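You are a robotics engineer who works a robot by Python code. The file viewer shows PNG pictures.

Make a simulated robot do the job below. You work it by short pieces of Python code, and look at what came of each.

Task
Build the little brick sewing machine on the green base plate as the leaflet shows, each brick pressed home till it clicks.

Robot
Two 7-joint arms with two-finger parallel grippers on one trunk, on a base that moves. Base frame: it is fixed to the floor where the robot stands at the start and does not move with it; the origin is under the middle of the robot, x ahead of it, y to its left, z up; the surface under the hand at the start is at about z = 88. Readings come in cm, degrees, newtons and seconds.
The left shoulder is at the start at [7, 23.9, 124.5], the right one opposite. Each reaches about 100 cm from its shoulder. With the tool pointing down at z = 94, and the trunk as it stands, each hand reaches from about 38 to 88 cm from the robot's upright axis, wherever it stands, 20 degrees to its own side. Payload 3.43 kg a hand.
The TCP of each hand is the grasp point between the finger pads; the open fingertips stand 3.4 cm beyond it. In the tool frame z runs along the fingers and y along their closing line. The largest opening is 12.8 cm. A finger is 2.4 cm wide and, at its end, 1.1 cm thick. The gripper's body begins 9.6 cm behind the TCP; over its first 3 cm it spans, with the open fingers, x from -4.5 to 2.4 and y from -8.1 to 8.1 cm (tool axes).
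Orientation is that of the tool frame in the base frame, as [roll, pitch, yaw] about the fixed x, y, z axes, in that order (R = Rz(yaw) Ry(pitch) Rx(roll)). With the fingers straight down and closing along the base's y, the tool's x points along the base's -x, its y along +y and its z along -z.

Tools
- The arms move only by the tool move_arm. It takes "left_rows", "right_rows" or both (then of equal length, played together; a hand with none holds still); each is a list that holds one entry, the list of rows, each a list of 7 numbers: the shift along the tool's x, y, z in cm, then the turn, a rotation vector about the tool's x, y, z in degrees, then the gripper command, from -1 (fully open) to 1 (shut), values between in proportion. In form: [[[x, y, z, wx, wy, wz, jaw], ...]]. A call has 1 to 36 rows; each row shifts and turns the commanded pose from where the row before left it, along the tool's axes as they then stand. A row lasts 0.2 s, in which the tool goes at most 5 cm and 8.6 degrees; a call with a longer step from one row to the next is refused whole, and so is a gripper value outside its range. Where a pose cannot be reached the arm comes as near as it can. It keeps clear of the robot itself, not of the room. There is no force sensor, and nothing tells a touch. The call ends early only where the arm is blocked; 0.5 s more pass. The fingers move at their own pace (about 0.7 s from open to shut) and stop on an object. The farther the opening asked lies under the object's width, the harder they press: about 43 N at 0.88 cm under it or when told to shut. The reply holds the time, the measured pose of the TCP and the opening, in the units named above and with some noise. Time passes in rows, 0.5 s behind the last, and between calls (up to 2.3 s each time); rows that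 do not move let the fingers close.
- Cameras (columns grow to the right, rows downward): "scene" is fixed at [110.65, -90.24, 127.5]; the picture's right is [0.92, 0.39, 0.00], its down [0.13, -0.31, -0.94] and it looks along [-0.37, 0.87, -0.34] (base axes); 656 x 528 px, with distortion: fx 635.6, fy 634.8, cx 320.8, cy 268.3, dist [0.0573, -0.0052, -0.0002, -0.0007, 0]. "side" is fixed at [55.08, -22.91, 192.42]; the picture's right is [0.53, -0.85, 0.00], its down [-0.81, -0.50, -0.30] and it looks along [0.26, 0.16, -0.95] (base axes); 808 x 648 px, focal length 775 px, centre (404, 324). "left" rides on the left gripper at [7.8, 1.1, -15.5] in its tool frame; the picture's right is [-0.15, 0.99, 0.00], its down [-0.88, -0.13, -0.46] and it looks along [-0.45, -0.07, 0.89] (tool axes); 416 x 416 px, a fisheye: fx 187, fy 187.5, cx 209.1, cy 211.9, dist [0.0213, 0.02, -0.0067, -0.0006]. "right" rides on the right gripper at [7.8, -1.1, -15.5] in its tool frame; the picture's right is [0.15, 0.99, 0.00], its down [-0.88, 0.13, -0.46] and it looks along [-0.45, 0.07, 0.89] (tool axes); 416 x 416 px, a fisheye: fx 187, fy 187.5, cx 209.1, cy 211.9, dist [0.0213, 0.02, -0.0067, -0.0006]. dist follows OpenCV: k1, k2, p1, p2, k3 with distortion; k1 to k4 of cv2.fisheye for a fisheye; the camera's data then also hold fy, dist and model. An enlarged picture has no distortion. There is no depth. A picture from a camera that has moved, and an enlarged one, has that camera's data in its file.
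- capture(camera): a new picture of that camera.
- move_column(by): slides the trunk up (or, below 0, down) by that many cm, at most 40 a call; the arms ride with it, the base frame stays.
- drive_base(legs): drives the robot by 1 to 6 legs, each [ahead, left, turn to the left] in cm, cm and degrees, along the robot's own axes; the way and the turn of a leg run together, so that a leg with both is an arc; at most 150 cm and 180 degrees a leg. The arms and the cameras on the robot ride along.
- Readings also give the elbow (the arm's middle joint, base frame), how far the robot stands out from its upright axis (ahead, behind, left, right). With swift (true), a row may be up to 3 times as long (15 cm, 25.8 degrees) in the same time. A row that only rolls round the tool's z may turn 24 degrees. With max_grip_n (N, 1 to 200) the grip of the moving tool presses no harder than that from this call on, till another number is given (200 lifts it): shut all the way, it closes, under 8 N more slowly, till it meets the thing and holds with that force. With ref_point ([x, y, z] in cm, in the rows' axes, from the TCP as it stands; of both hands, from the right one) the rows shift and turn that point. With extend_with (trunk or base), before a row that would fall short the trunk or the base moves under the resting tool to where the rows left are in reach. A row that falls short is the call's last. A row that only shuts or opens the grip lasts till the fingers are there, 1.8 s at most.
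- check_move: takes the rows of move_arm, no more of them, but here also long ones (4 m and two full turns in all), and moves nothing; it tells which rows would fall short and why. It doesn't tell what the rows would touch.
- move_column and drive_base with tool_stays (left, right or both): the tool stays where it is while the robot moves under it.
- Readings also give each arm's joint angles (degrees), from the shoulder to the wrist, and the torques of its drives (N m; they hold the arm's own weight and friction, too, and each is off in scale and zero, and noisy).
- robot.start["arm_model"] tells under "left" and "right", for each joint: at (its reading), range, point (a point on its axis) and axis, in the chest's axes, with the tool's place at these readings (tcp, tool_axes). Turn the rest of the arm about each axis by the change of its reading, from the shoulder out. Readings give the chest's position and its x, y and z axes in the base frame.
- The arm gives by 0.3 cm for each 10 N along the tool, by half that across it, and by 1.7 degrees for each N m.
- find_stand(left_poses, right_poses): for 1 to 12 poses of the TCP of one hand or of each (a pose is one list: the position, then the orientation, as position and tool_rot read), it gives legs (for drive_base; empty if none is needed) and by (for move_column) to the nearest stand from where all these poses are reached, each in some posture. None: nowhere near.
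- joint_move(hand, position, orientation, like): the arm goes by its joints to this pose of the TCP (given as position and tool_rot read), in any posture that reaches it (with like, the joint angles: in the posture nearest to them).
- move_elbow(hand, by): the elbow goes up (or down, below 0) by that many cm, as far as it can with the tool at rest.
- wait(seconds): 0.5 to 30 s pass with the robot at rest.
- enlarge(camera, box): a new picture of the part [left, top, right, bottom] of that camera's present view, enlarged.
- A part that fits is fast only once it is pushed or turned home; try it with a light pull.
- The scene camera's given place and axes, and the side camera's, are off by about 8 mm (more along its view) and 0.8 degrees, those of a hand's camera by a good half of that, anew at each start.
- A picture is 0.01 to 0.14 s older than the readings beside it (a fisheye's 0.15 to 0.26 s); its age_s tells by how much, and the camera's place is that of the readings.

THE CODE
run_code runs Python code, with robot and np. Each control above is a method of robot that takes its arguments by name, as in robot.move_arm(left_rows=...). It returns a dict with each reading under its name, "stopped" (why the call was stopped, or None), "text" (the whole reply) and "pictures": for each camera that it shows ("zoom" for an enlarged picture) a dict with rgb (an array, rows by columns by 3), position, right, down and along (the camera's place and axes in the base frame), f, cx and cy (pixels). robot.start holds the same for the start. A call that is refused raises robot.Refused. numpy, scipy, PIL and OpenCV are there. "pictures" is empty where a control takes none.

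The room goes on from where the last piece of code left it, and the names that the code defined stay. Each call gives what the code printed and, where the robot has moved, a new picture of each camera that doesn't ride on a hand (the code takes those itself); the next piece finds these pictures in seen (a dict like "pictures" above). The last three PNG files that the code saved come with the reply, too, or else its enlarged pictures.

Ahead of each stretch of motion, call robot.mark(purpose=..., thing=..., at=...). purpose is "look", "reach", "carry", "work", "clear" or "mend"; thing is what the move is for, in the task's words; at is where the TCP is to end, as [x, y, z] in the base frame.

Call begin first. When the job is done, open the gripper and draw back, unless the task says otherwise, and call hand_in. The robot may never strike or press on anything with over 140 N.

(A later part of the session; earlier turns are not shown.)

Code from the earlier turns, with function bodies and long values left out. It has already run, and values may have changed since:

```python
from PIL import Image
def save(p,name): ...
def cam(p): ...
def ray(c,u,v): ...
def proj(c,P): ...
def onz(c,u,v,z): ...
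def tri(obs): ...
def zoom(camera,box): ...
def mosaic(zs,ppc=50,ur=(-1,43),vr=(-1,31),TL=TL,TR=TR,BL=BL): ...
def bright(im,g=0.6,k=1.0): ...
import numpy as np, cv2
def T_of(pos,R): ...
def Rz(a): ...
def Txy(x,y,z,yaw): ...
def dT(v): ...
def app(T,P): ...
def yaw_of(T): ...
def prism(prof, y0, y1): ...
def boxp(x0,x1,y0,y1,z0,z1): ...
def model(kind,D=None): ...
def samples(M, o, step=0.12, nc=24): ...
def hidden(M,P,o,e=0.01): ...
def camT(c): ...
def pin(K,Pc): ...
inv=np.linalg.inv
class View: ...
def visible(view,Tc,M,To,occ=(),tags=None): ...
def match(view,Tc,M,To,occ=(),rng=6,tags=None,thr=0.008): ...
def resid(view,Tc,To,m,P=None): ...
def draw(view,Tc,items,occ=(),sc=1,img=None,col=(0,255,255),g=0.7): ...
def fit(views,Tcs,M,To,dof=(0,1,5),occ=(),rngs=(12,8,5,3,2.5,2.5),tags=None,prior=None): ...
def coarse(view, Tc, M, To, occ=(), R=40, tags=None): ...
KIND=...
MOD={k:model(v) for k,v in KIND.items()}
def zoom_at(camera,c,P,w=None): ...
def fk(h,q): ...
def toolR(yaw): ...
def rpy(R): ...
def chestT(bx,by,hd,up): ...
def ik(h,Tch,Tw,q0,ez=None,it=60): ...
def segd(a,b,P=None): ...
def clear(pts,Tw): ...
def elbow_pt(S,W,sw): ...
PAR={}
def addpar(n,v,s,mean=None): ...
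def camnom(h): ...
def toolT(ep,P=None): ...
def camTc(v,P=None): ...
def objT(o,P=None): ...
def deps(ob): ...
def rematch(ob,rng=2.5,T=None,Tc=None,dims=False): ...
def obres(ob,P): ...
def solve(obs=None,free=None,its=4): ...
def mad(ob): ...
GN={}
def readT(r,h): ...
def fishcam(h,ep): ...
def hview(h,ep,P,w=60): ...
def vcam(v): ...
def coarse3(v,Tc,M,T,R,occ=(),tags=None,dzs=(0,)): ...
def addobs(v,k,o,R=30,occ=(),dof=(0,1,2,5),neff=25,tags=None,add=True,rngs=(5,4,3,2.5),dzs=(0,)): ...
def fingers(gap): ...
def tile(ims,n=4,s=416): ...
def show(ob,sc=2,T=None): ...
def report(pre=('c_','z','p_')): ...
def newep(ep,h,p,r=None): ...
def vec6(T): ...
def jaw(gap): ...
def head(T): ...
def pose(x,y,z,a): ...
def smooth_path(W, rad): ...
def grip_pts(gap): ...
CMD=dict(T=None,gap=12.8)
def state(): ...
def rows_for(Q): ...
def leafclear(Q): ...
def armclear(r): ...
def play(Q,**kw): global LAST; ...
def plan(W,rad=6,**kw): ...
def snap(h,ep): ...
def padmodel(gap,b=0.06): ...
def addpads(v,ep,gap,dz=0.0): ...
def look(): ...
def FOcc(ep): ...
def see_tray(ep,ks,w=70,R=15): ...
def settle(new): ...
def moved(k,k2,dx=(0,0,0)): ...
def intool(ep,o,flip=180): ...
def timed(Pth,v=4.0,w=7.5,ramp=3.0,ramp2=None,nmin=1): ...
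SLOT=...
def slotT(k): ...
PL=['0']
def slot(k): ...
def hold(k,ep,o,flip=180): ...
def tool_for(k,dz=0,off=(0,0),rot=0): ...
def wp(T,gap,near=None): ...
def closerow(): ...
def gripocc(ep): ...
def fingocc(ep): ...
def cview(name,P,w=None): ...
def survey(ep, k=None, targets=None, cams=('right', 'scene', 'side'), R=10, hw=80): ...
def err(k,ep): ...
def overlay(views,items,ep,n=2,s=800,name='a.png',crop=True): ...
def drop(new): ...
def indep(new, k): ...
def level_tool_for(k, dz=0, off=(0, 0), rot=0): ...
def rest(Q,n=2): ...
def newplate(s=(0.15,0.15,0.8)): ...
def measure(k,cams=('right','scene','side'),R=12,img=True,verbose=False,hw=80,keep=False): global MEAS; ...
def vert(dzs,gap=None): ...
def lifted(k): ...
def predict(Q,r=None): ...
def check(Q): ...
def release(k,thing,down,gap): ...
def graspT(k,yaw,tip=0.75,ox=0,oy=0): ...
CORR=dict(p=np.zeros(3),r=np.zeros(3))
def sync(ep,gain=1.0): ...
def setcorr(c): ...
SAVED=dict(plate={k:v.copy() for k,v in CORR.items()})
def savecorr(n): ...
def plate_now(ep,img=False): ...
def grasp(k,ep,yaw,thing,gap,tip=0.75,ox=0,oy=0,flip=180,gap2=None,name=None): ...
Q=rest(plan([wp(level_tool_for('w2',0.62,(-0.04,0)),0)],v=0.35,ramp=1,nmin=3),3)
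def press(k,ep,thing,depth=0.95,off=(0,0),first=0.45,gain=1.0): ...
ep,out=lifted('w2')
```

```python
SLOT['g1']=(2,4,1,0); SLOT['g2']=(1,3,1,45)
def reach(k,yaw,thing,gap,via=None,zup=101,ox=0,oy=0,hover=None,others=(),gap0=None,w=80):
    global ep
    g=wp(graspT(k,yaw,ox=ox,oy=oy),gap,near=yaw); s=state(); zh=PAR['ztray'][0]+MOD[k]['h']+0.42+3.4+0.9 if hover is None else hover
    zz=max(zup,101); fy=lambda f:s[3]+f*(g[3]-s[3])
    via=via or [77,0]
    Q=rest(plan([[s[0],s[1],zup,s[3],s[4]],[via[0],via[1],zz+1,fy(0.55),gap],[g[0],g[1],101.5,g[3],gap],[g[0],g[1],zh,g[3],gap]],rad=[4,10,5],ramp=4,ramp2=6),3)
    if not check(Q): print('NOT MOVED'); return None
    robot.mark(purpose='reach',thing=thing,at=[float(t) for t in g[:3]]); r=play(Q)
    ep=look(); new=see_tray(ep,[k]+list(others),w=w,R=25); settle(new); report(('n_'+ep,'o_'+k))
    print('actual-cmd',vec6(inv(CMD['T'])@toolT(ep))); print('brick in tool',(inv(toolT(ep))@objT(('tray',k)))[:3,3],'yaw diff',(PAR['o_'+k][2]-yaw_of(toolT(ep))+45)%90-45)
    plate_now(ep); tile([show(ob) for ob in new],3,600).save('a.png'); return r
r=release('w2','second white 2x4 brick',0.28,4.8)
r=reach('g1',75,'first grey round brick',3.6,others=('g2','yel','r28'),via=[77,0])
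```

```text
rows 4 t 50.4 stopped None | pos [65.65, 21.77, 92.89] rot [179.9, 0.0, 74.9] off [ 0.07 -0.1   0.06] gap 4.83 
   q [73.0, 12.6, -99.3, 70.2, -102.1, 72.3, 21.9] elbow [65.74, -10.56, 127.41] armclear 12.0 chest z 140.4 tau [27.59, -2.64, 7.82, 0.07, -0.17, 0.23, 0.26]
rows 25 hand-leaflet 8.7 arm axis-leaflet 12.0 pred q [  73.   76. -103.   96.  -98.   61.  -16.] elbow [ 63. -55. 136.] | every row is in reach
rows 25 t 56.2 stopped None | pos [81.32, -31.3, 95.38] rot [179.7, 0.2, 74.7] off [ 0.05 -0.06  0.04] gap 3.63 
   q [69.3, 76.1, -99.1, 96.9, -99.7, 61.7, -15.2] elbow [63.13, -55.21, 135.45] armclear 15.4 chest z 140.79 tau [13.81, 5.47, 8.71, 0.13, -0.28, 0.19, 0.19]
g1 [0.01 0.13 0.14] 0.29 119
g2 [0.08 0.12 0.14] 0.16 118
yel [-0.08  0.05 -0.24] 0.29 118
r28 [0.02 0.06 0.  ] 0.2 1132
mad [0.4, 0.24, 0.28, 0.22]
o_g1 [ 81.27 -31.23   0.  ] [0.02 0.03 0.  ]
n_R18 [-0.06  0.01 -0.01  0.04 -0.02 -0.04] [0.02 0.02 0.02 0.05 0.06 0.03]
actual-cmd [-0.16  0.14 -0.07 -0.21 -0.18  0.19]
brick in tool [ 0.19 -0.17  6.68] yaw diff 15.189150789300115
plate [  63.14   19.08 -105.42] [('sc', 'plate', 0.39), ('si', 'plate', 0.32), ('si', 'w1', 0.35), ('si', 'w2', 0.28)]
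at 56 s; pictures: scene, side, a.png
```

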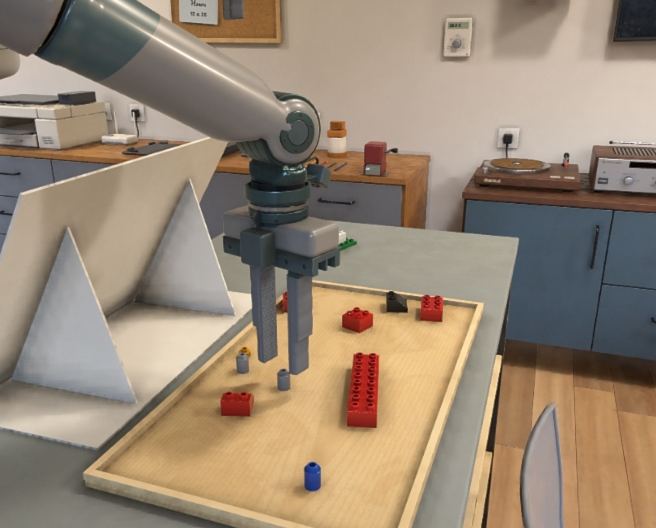

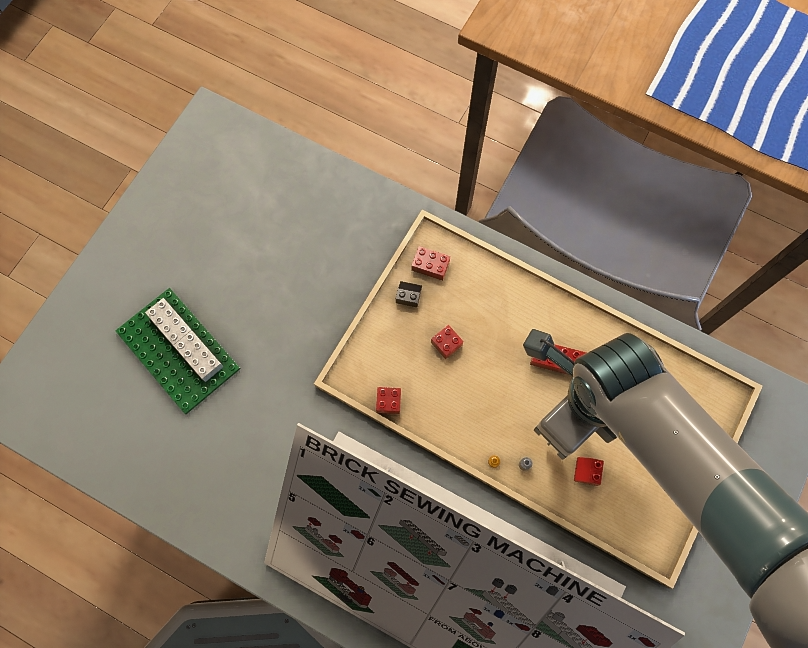

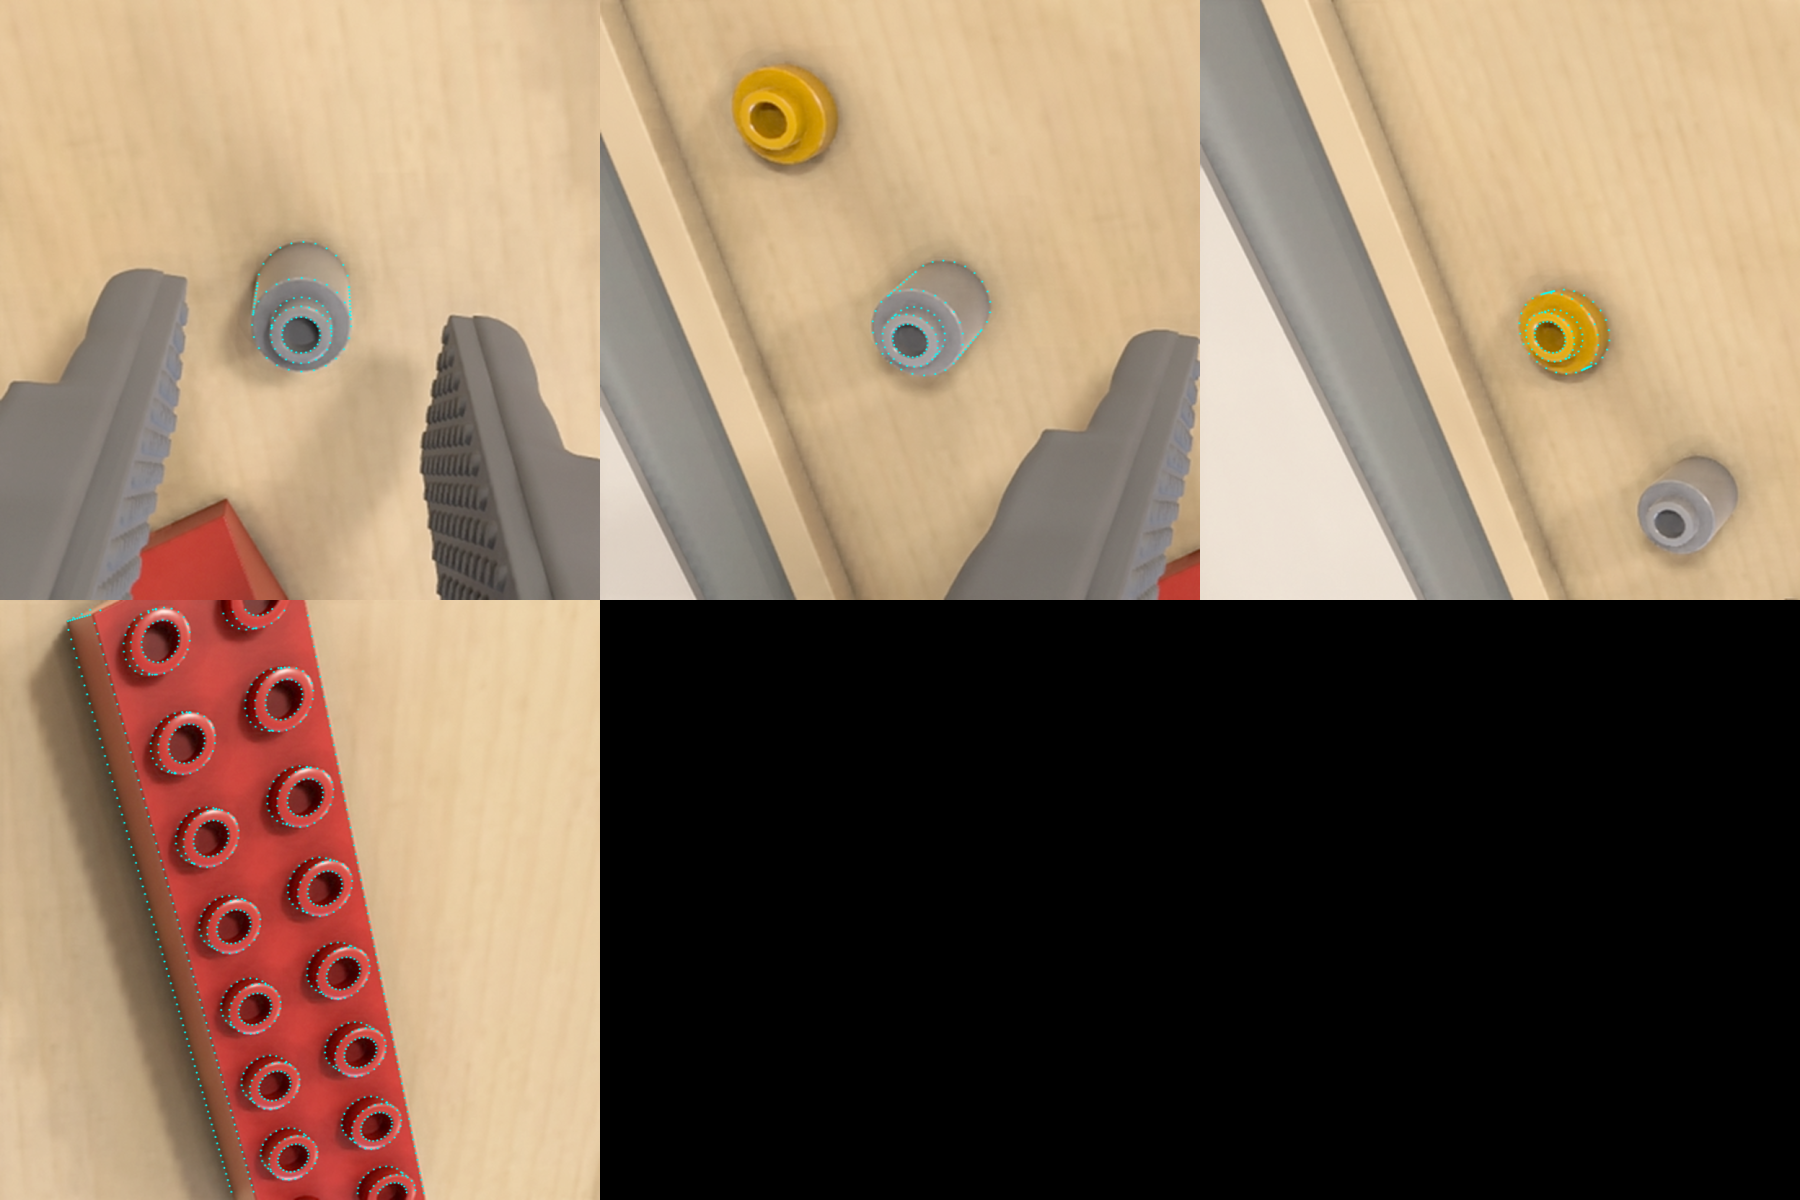

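```python
def carry(k,thing,via=None,zup=101,hover=1.1,off=(0,0),zvia=None,near=None,**kw):
    global ep
    setcorr(SAVED['plate']); s=state(); h=wp(level_tool_for(k,hover,off),0,near=near); zt=max(h[2]+6,zup); via=via or [77,0]
    Q=rest(plan([[s[0],s[1],zup,s[3],0],[via[0],via[1],zvia or zt+1,s[3]+0.55*(h[3]-s[3]),0],[h[0],h[1],zt,h[3],0],h],rad=[5,10,4],ramp=4,ramp2=7),3)
    if not check(Q): print('NOT MOVED'); return None
    robot.mark(purpose='carry',thing=thing,at=[float(t) for t in level_tool_for(k,0)[:3,3]]); r=play(Q)
    ep=measure(k,R=18,**kw); return r
r=grasp('g1',ep,75,'first grey round brick',3.6,gap2=3.0)
assert 1.2<r['right_finger_gap']<1.7
r=carry('g1','first grey round brick',hw=66)
```

```text
corr g1 [ 0.06 -0.14  0.12] [ 0.07 -0.17 -0.05]
rows 8 t 58.3 stopped None | pos [81.17, -30.94, 92.93] rot [-179.7, -0.2, 75.3] off [-0.1   0.29  0.05] gap 1.41 
   q [71.3, 74.2, -104.6, 95.0, -98.9, 58.0, -15.5] elbow [63.59, -54.01, 134.68] armclear 14.6 chest z 140.36 tau [13.58, 5.8, 7.45, 0.14, -0.13, 0.15, 0.16]
rows 26 hand-leaflet 8.7 arm axis-leaflet 13.9 pred q [ 75.  12. -99.  69. -99.  74.  20.] elbow [ 66. -10. 129.] | every row is in reach
rows 26 t 64.3 stopped None | pos [66.45, 22.22, 95.68] rot [179.9, -0.3, 74.8] off [-0.07 -0.08 -0.04] gap 1.41 
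   q [74.7, 13.1, -97.6, 70.6, -101.2, 74.5, 21.2] elbow [66.2, -10.54, 129.23] armclear 13.9 chest z 140.62 tau [27.82, -1.83, 8.32, 0.99, -0.13, 0.09, 0.18]
fits 14 median mad 0.38 poor [('sc', 'w1', 0.6), ('si', 'g1', 0.61)]
   ('right',) [ 0.12 -0.1   1.23 -0.04  0.4   0.18]
   ('scene', 'side') [ 0.19 -0.06  1.17 -0.04  0.4   0.18]
err [ 0.16 -0.09  1.15 -0.04  0.4   0.19] grip [ 0.29  0.01 -0.   -0.08  0.12  0.  ]
plate [  63.14   19.08 -105.41] n [ 0.11 -0.06 -0.01  0.03  0.    0.05] actual-cmd [ 0.11 -0.1  -0.05 -0.04  0.28 -0.2 ]
at 64 s; pictures: scene, side, a.png
```

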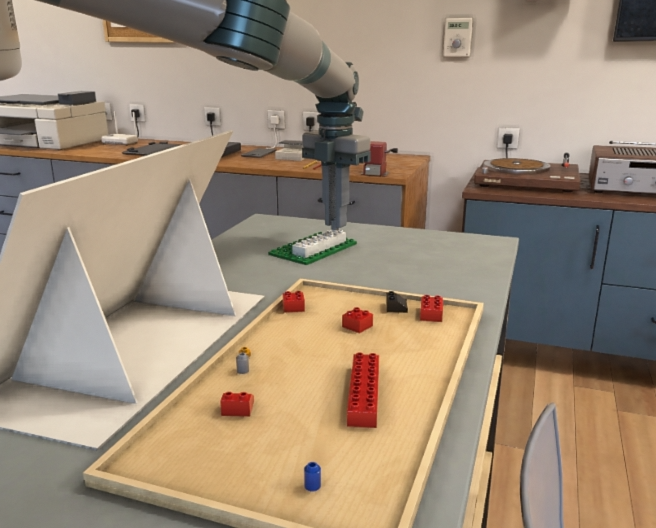

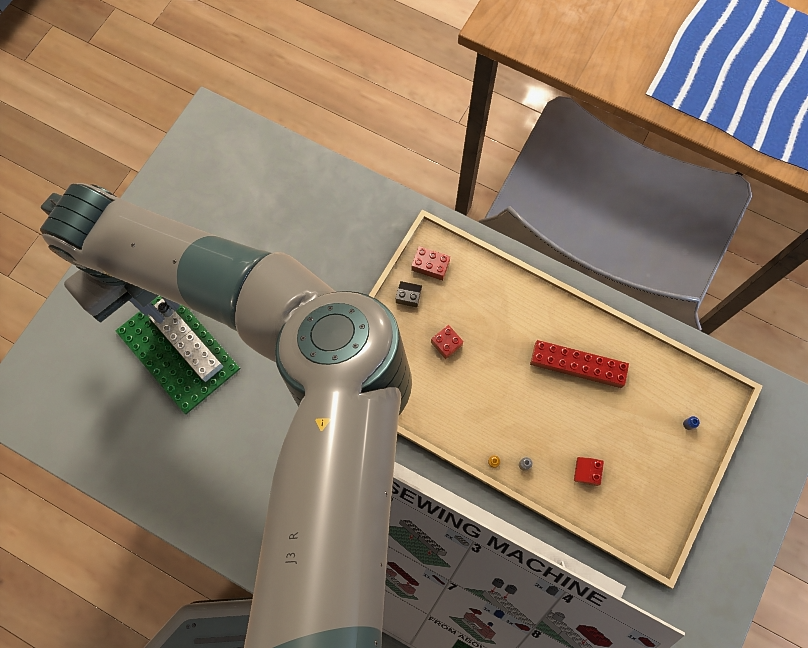

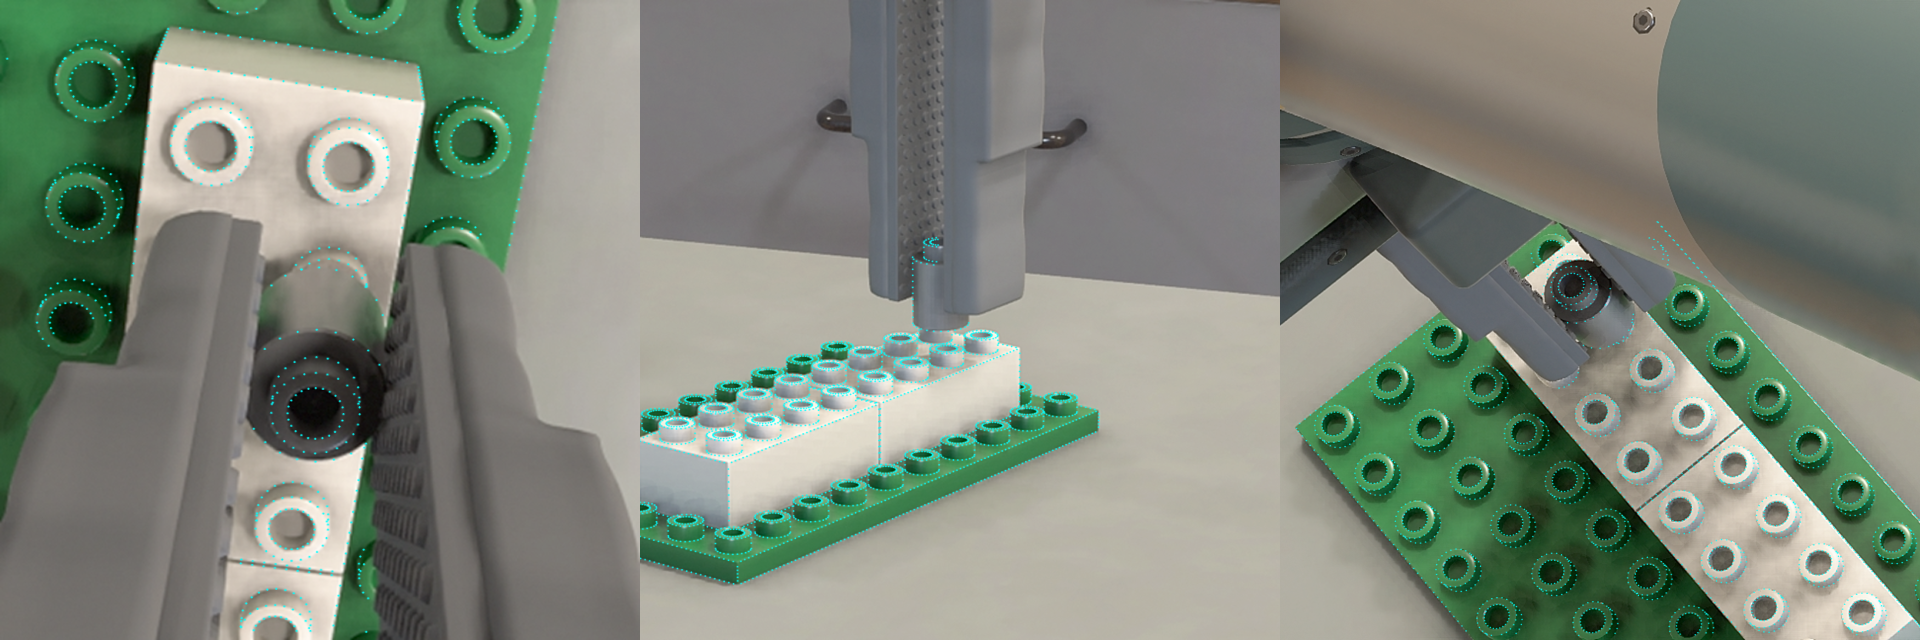

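```python
def lower(k,dz=0.62,gain=0.5,off=(0,0),**kw):
    global ep
    sync(ep,gain); Q=rest(plan([wp(level_tool_for(k,dz,off),0)],v=0.35,ramp=1,nmin=3),3); r=play(Q)
    ep=measure(k,**kw); return r
r=lower('g1',hw=66)
```

```text
rows 6 t 65.5 stopped None | pos [66.54, 22.51, 95.2] rot [180.0, 0.6, 74.8] off [-0.05 -0.07 -0.04] gap 1.41 
   q [74.3, 12.2, -97.6, 68.7, -100.7, 74.8, 20.0] elbow [65.77, -10.14, 128.72] armclear 13.5 chest z 140.62 tau [27.38, -2.52, 7.94, 0.4, -0.13, 0.16, 0.22]
fits 14 median mad 0.375 poor [('sc', 'w1', 0.59), ('sc', 'w2', 0.56)]
   ('right',) [ 0.06  0.07  0.75 -0.08 -0.4   0.18]
   ('scene', 'side') [ 0.1   0.08  0.69 -0.08 -0.4   0.18]
err [ 0.09  0.08  0.68 -0.08 -0.4   0.18] grip [ 0.26 -0.01  0.04 -0.08  0.17  0.  ]
plate [  63.14   19.08 -105.39] n [0.07 0.04 0.   0.01 0.02 0.02] actual-cmd [-0.07  0.08 -0.01 -0.   -0.57 -0.2 ]
at 66 s; pictures: scene, side, a.png
```

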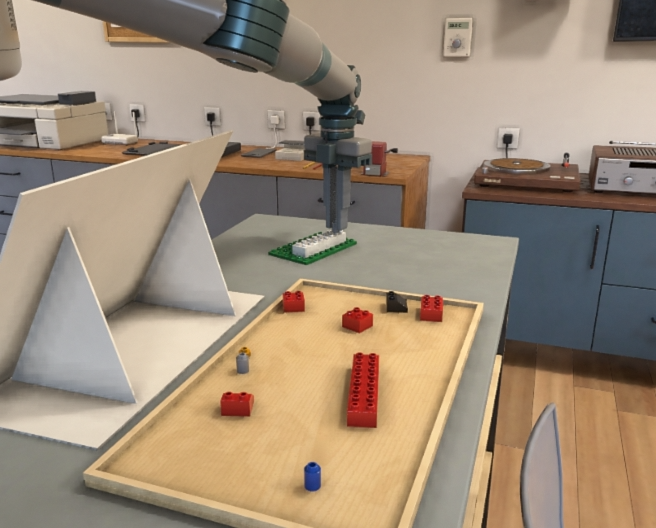

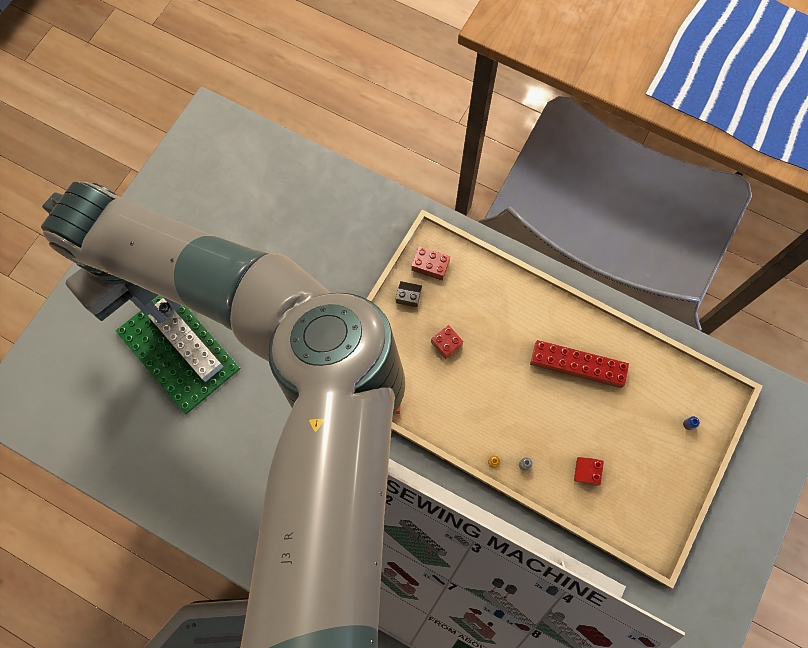

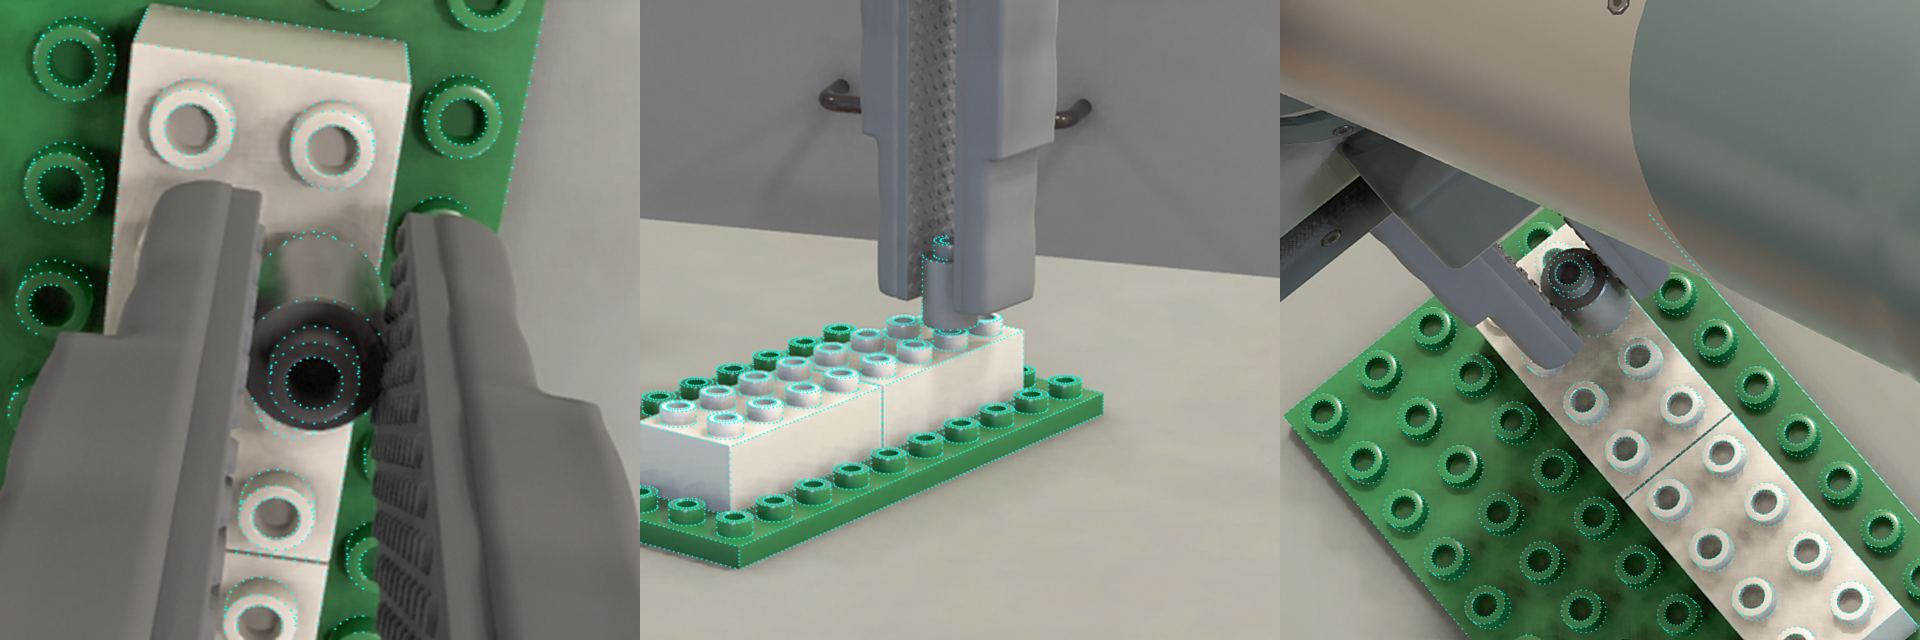

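```python
def syncp(ep,k,gain=1.0,yawgain=None):
    # shift (and turn about the upright) only, judged at the held brick's bottom
    Gk=GN[k]@dT(PAR['g_'+k]); T0=CMD['T']; A=toolT(ep); yg=gain if yawgain is None else yawgain
    da=yg*((yaw_of(A)-yaw_of(T0)+180)%360-180); T=T0.copy(); T[:3,:3]=Rz(da)@T0[:3,:3]
    T[:3,3]+=gain*((A@Gk)[:3,3]-(T@Gk)[:3,3])
    CORR['p']=CORR['p']+T[:3,3]-T0[:3,3]; CORR['r']=CORR['r']+np.radians([0,0,da]); CMD['T']=T; CMD['yaw']+=da
def press(k,ep,thing,depth=0.95,off=(0,0),first=0.48,gain=1.0,nrest=2):
    rnd=KIND[k][0]=='round'; syncp(ep,k,gain,0 if rnd else gain); savecorr('plate')
    robot.mark(purpose='work',thing=thing,at=[float(t) for t in level_tool_for(k,0)[:3,3]])
    n=int(np.ceil((0.25+depth)/0.26)); zs=[first+0.05,first,0.25]+list(np.linspace(0.25,-depth,n+1)[1:])+[-depth]*nrest
    return play(np.array([wp(level_tool_for(k,z,off),0) for z in zs]))
r=press('g1',ep,'first grey round brick',depth=0.2)
ep=measure('g1',hw=66)
```

```text
corr plate [-0.01 -0.02  0.09] [ 0.43 -0.07  0.24]
rows 7 t 67.0 stopped None | pos [66.61, 22.78, 94.98] rot [179.9, 0.7, 74.9] off [0.02 0.23 0.6 ] gap 1.41 
   q [74.0, 11.3, -97.7, 67.0, -100.7, 74.8, 19.3] elbow [65.33, -9.69, 128.51] armclear 13.2 chest z 140.63 tau [20.43, -3.43, 4.32, -1.44, -0.32, -0.87, 0.22]
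fits 14 median mad 0.355 poor [('sc', 'w1', 0.58), ('sc', 'w2', 0.56)]
   ('right',) [-0.14 -0.07  0.5   0.05 -0.65  0.16]
   ('scene', 'side') [-0.1  -0.06  0.42  0.05 -0.65  0.2 ]
err [-0.1  -0.06  0.42  0.05 -0.65  0.17] grip [ 0.27 -0.01  0.03 -0.11  0.06  0.  ]
plate [  63.14   19.08 -105.37] n [-0.03 -0.03 -0.06  0.   -0.01  0.05] actual-cmd [ 0.16 -0.07 -0.62 -0.16 -0.71 -0.19]
at 67 s; pictures: scene, side, a.png
```

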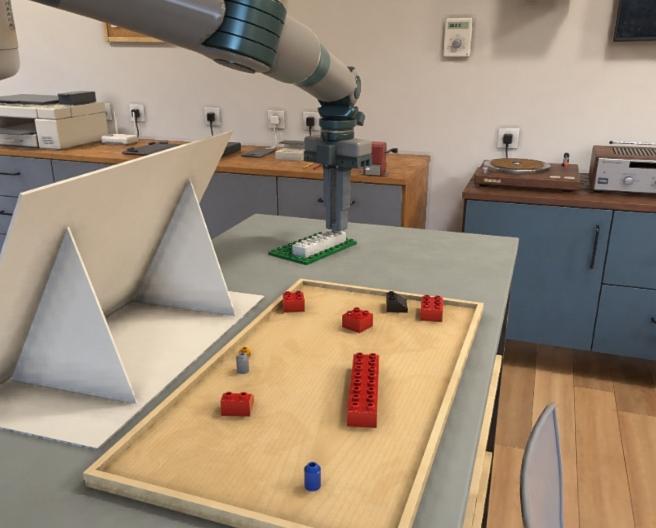

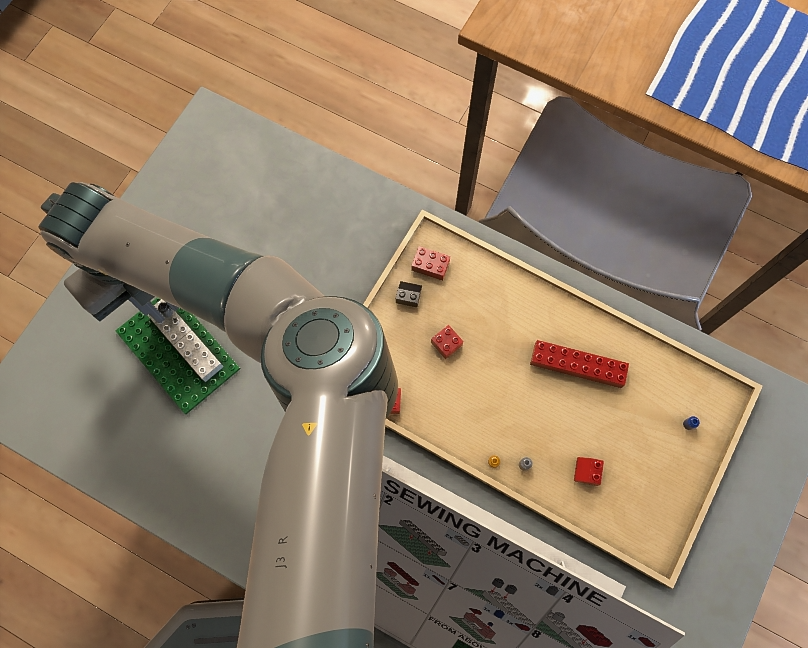

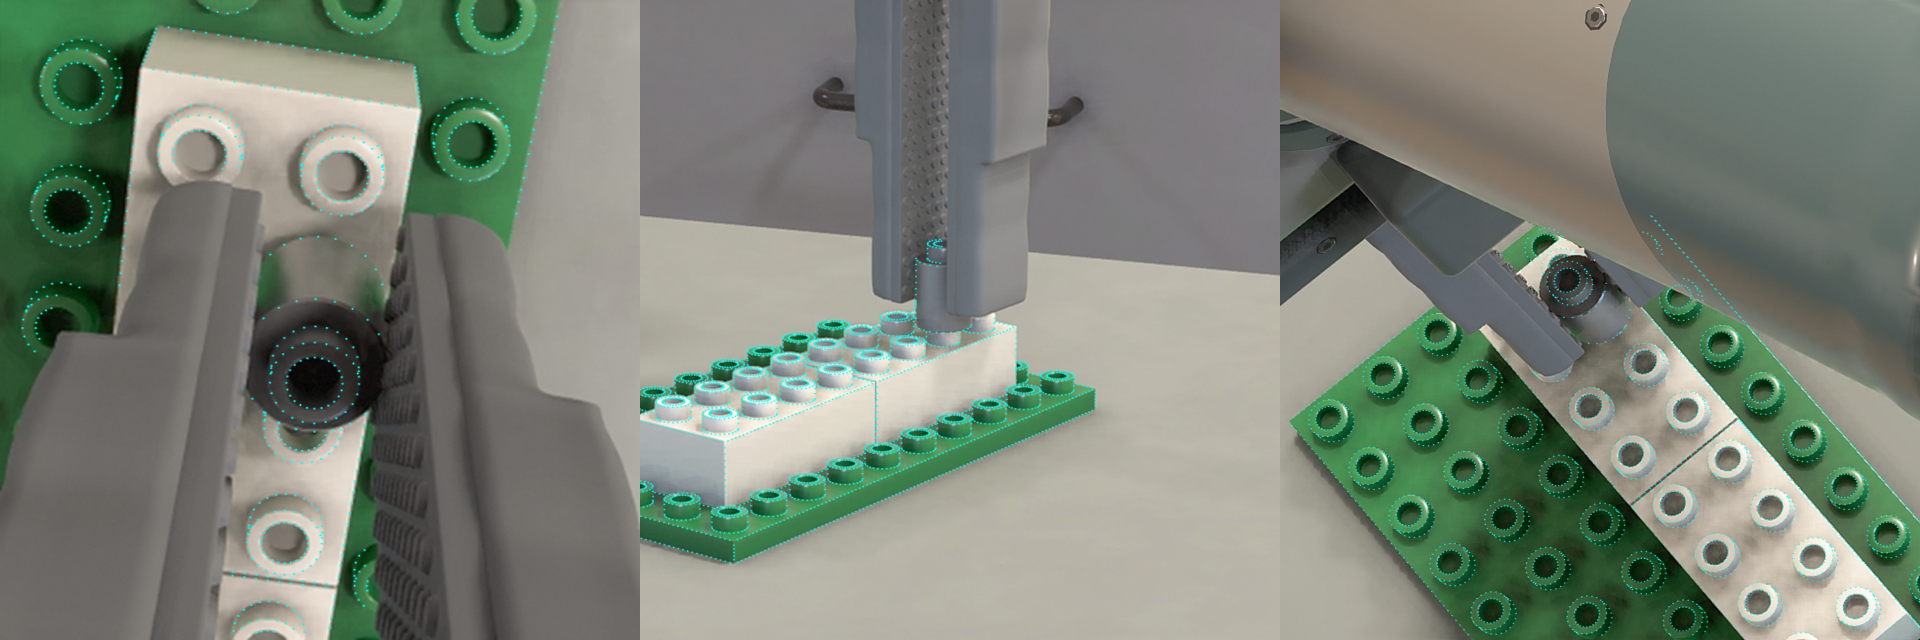

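```python
robot.mark(purpose='mend',thing='first grey round brick',at=[float(t) for t in level_tool_for('g1',0.5)[:3,3]])
def pshift(d):
    # d: wanted shift in plate axes -> world
    return Rz(PAR['p_'+PL[0]][2])@np.array(d,float)
def nudge(ds,nrest=3):
    s=np.array(state()); Q=[np.r_[s[:3]+pshift(d),s[3:]] for d in ds]
    return play(rest(np.array(Q),nrest))
r=nudge([(0,0,0.35),(0.03,0.02,0.7),(0.06,0.035,0.72)])
ep=measure('g1',hw=66,img=False)
```

```text
rows 6 t 68.3 stopped None | pos [66.49, 22.59, 95.12] rot [179.9, 0.2, 74.5] off [-0.12  0.11  0.02] gap 1.41 
   q [74.2, 12.1, -97.6, 68.6, -101.0, 74.5, 20.5] elbow [65.64, -10.22, 128.86] armclear 13.3 chest z 140.54 tau [29.08, -2.91, 7.89, 0.62, -0.1, 0.23, 0.09]
fits 14 median mad 0.365 poor [('sc', 'w1', 0.61), ('sc', 'w2', 0.57)]
   ('right',) [-0.06 -0.09  0.58  0.03 -0.12 -0.24]
   ('scene', 'side') [-0.05 -0.06  0.54  0.03 -0.12 -0.2 ]
err [-0.05 -0.07  0.55  0.03 -0.12 -0.21] grip [ 0.25 -0.    0.07 -0.02  0.07  0.  ]
plate [  63.15   19.09 -105.38] n [ 0.01 -0.04  0.05  0.03  0.02  0.08] actual-cmd [ 0.12 -0.11  0.   -0.05 -0.19  0.2 ]
at 68 s; pictures: scene, side, 267_zoom.png, 268_zoom.png, 269_zoom.png
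```

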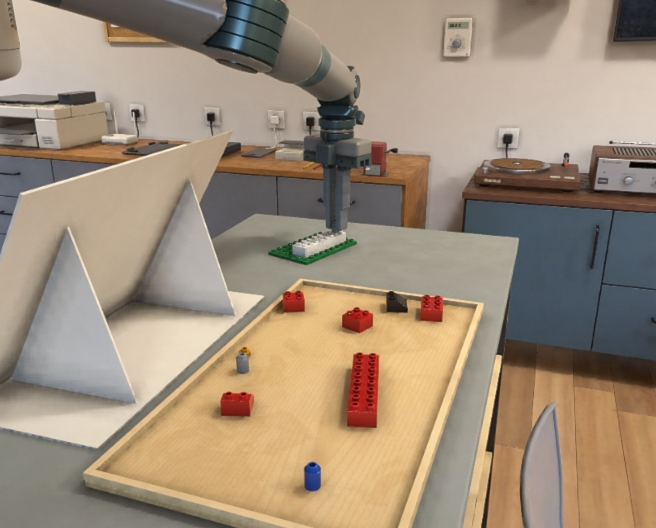

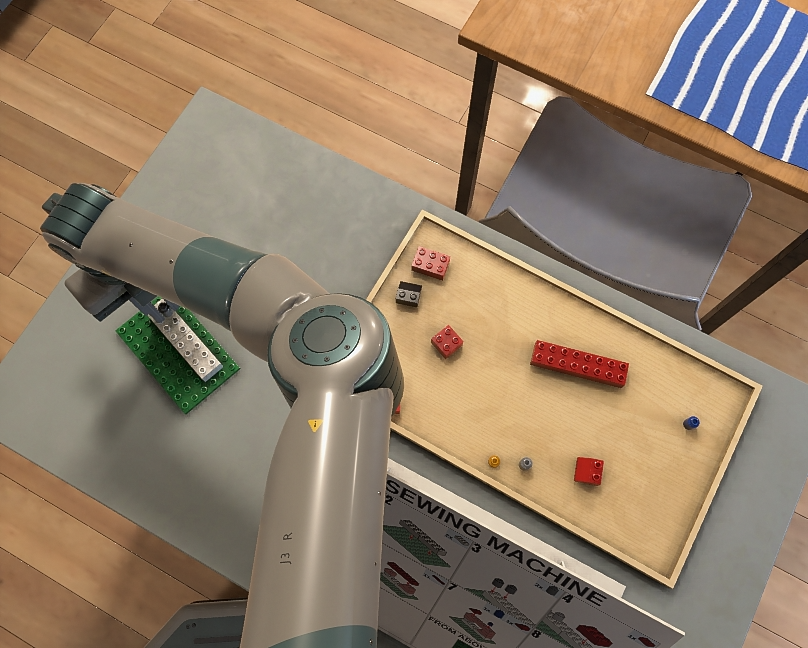

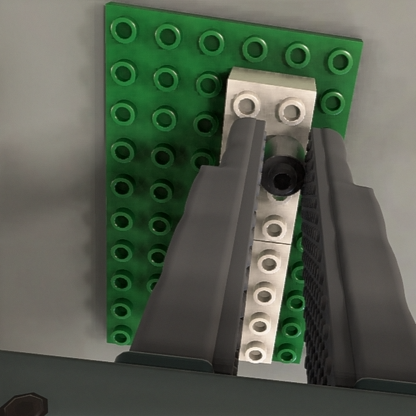

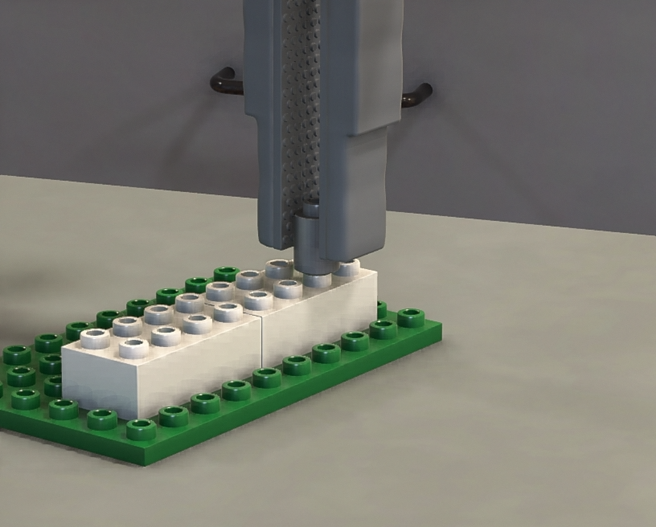

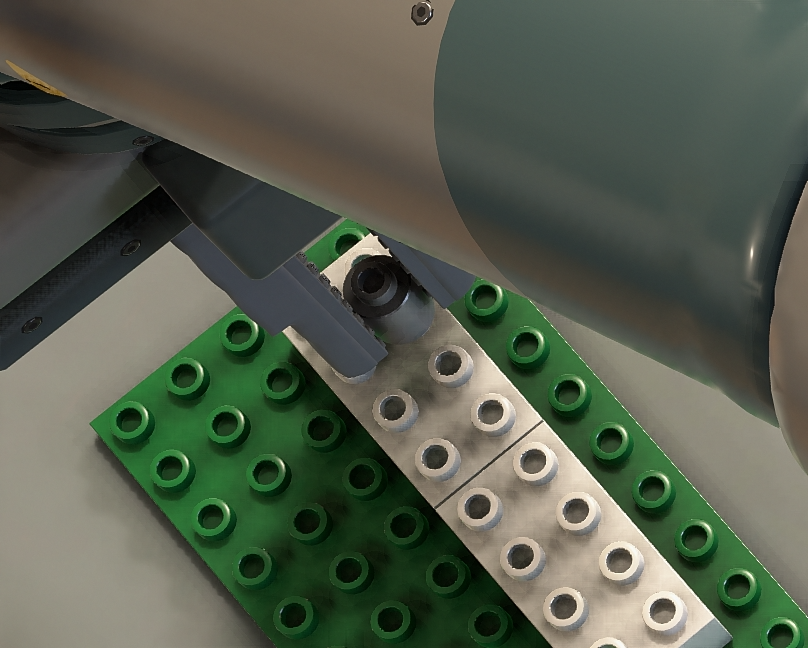

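```python
e=err('g1',ep)
r=nudge([(-0.85*e[0],-0.85*e[1],-0.04),(-0.85*e[0],-0.85*e[1],-0.08)],2)
ep=measure('g1',hw=66,img=False); e=err('g1',ep)
if np.hypot(e[0],e[1])<0.05:
    r=nudge([(-0.5*e[0],-0.5*e[1],-0.12),(-0.5*e[0],-0.5*e[1],-0.27)],2)
    ep=measure('g1',hw=66,img=False)
def small():
    vs=[v for v in MEAS[2] if v.name=='scene']; Image.fromarray(bright(vs[0].rgb,0.75)).save('a.png')
small()
```

```text
rows 4 t 69.2 stopped None | pos [66.53, 22.63, 94.99] rot [179.9, 0.2, 74.5] off [-0.13  0.2  -0.03] gap 1.41 
   q [74.1, 12.2, -97.6, 68.5, -101.1, 74.4, 20.4] elbow [65.82, -10.15, 128.7] armclear 13.3 chest z 140.54 tau [27.26, -1.8, 7.81, 0.34, -0.12, 0.1, 0.1]
fits 14 median mad 0.39 poor [('sc', 'w1', 0.59)]
   ('right',) [-0.03  0.03  0.46  0.17 -0.11 -0.15]
   ('scene', 'side') [-0.01  0.01  0.38  0.17 -0.11 -0.07]
err [ 0.    0.03  0.39  0.17 -0.11 -0.13] grip [ 0.27 -0.01  0.03  0.08  0.17 -0.  ]
plate [  63.16   19.08 -105.48] n [ 0.06  0.14  0.07 -0.04 -0.01  0.06] actual-cmd [ 0.13 -0.04  0.03 -0.09 -0.28  0.22]
rows 4 t 70.1 stopped None | pos [66.59, 22.57, 94.9] rot [179.9, 0.1, 74.5] off [-0.05  0.14  0.15] gap 1.41 
   q [74.0, 12.1, -97.7, 68.5, -101.2, 74.2, 20.4] elbow [65.38, -10.21, 128.83] armclear 13.2 chest z 140.54 tau [25.12, -1.22, 6.39, -0.06, 0.18, 0.14, 0.35]
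fits 14 median mad 0.385 poor [('sc', 'w1', 0.61), ('sc', 'w2', 0.59)]
   ('right',) [-0.02 -0.    0.35  0.18 -0.05 -0.  ]
   ('scene', 'side') [-0.   -0.    0.3   0.18 -0.05  0.04]
err [ 0.    0.    0.3   0.18 -0.05  0.01] grip [ 0.27 -0.    0.02  0.09  0.14 -0.  ]
plate [  63.17   19.08 -105.53] n [-0.01 -0.    0.06 -0.01 -0.04  0.05] actual-cmd [ 0.13 -0.05 -0.16 -0.09 -0.19  0.13]
at 70 s; pictures: scene, side, a.png
```

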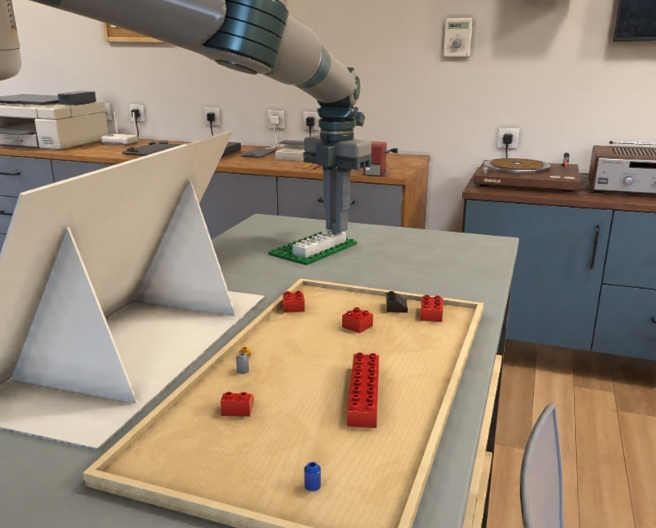

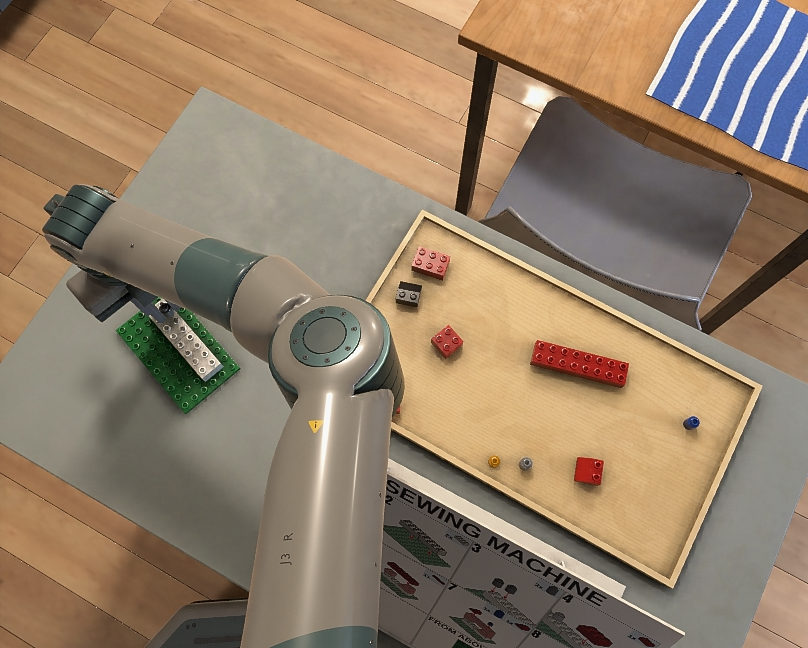

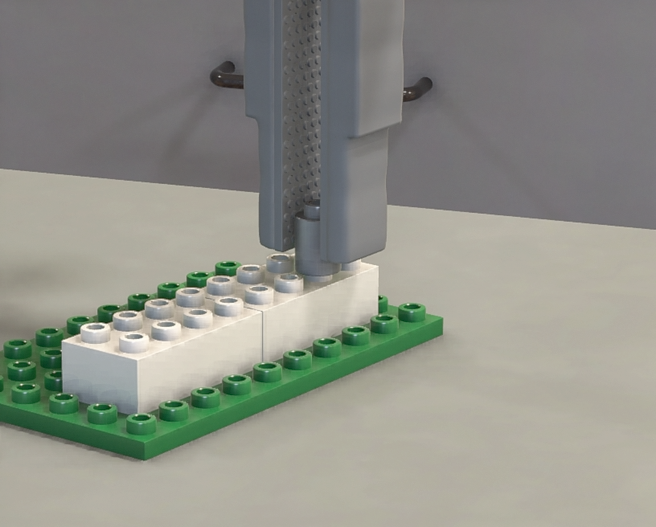

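```python
robot.mark(purpose='work',thing='first grey round brick',at=[float(t) for t in level_tool_for('g1',0)[:3,3]])
r=nudge([(0,0,-0.2),(0,0,-0.4),(0,0,-0.6)],3)
ep=measure('g1',hw=66,img=False); small()
```

```text
rows 6 t 71.4 stopped None | pos [66.53, 22.51, 94.61] rot [179.9, 0.2, 74.5] off [-0.11  0.08  0.46] gap 1.41 
   q [73.7, 11.9, -97.7, 67.8, -101.2, 74.1, 20.0] elbow [65.34, -10.04, 128.68] armclear 13.1 chest z 140.72 tau [21.56, -2.55, 4.91, 0.81, 0.1, -0.12, 0.15]
fits 14 median mad 0.33999999999999997 poor [('sc', 'w1', 0.61)]
   ('right',) [-0.04  0.    0.09  0.29 -0.07  0.02]
   ('scene', 'side') [-0.01  0.01  0.01  0.29 -0.07  0.04]
err [-0.01  0.01  0.01  0.29 -0.07  0.03] grip [ 0.27  0.    0.04  0.18  0.16 -0.  ]
plate [  63.17   19.08 -105.55] n [ 0.05  0.08  0.01  0.01 -0.02  0.03] actual-cmd [ 0.13 -0.05 -0.45 -0.12 -0.23  0.13]
at 71 s; pictures: scene, side, a.png
```

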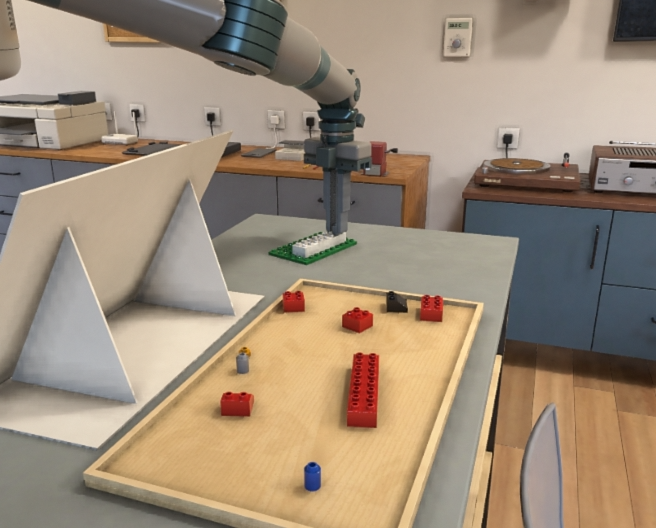

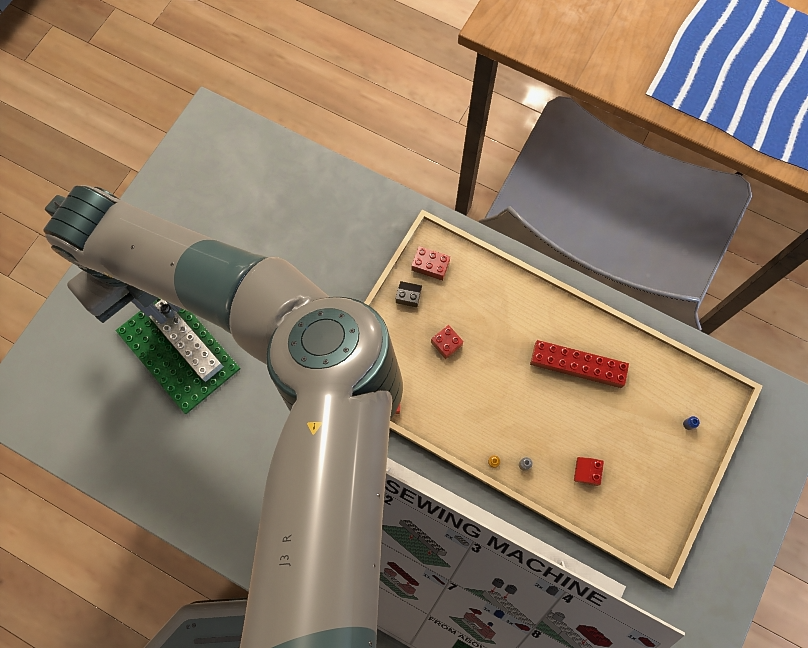

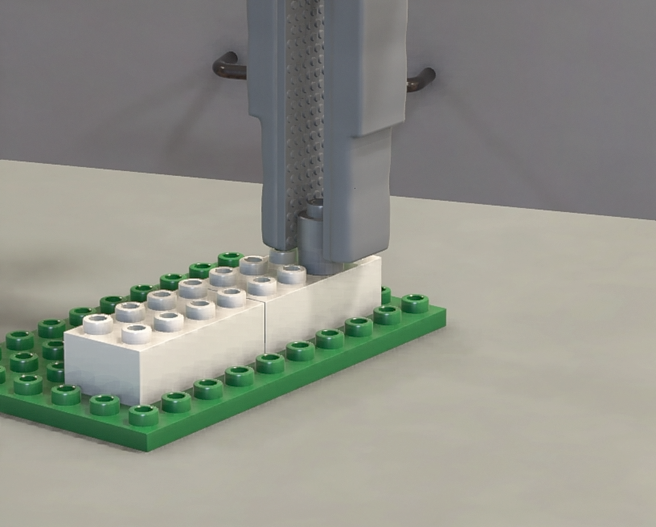

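```python
def pull(k,up=0.22):
    global ep,DOWN
    d=-vec6(inv(CMD['T'])@toolT(ep))[2]; n=max(1,int(round(d/0.45)))
    r=play(vert(list(np.linspace(0,d,n+1)[1:])+[d+up/2,d+up,d+up,d+up]))
    ep,out=lifted(k); DOWN=up
    return out
out=pull('g1',0.2)
```

```text
rows 5 t 72.5 stopped None | pos [66.62, 22.61, 94.67] rot [179.9, 0.2, 74.5] off [-0.02  0.18 -0.13] gap 1.41 
   q [73.8, 12.1, -97.7, 68.3, -101.3, 74.2, 20.3] elbow [65.45, -9.96, 128.49] armclear 13.1 chest z 140.66 tau [29.09, -1.41, 8.11, 1.21, -0.15, 0.14, 0.15]
plate shift [ 0.09  0.02  0.24  0.25 -0.11 -0.08] mad 0.33
g1 shift [-0.01  0.01 -0.05  0.    0.    0.  ] mad 0.39
brick on plate [-0.09 -0.   -0.17]
at 73 s; pictures: scene, side, a.png
```

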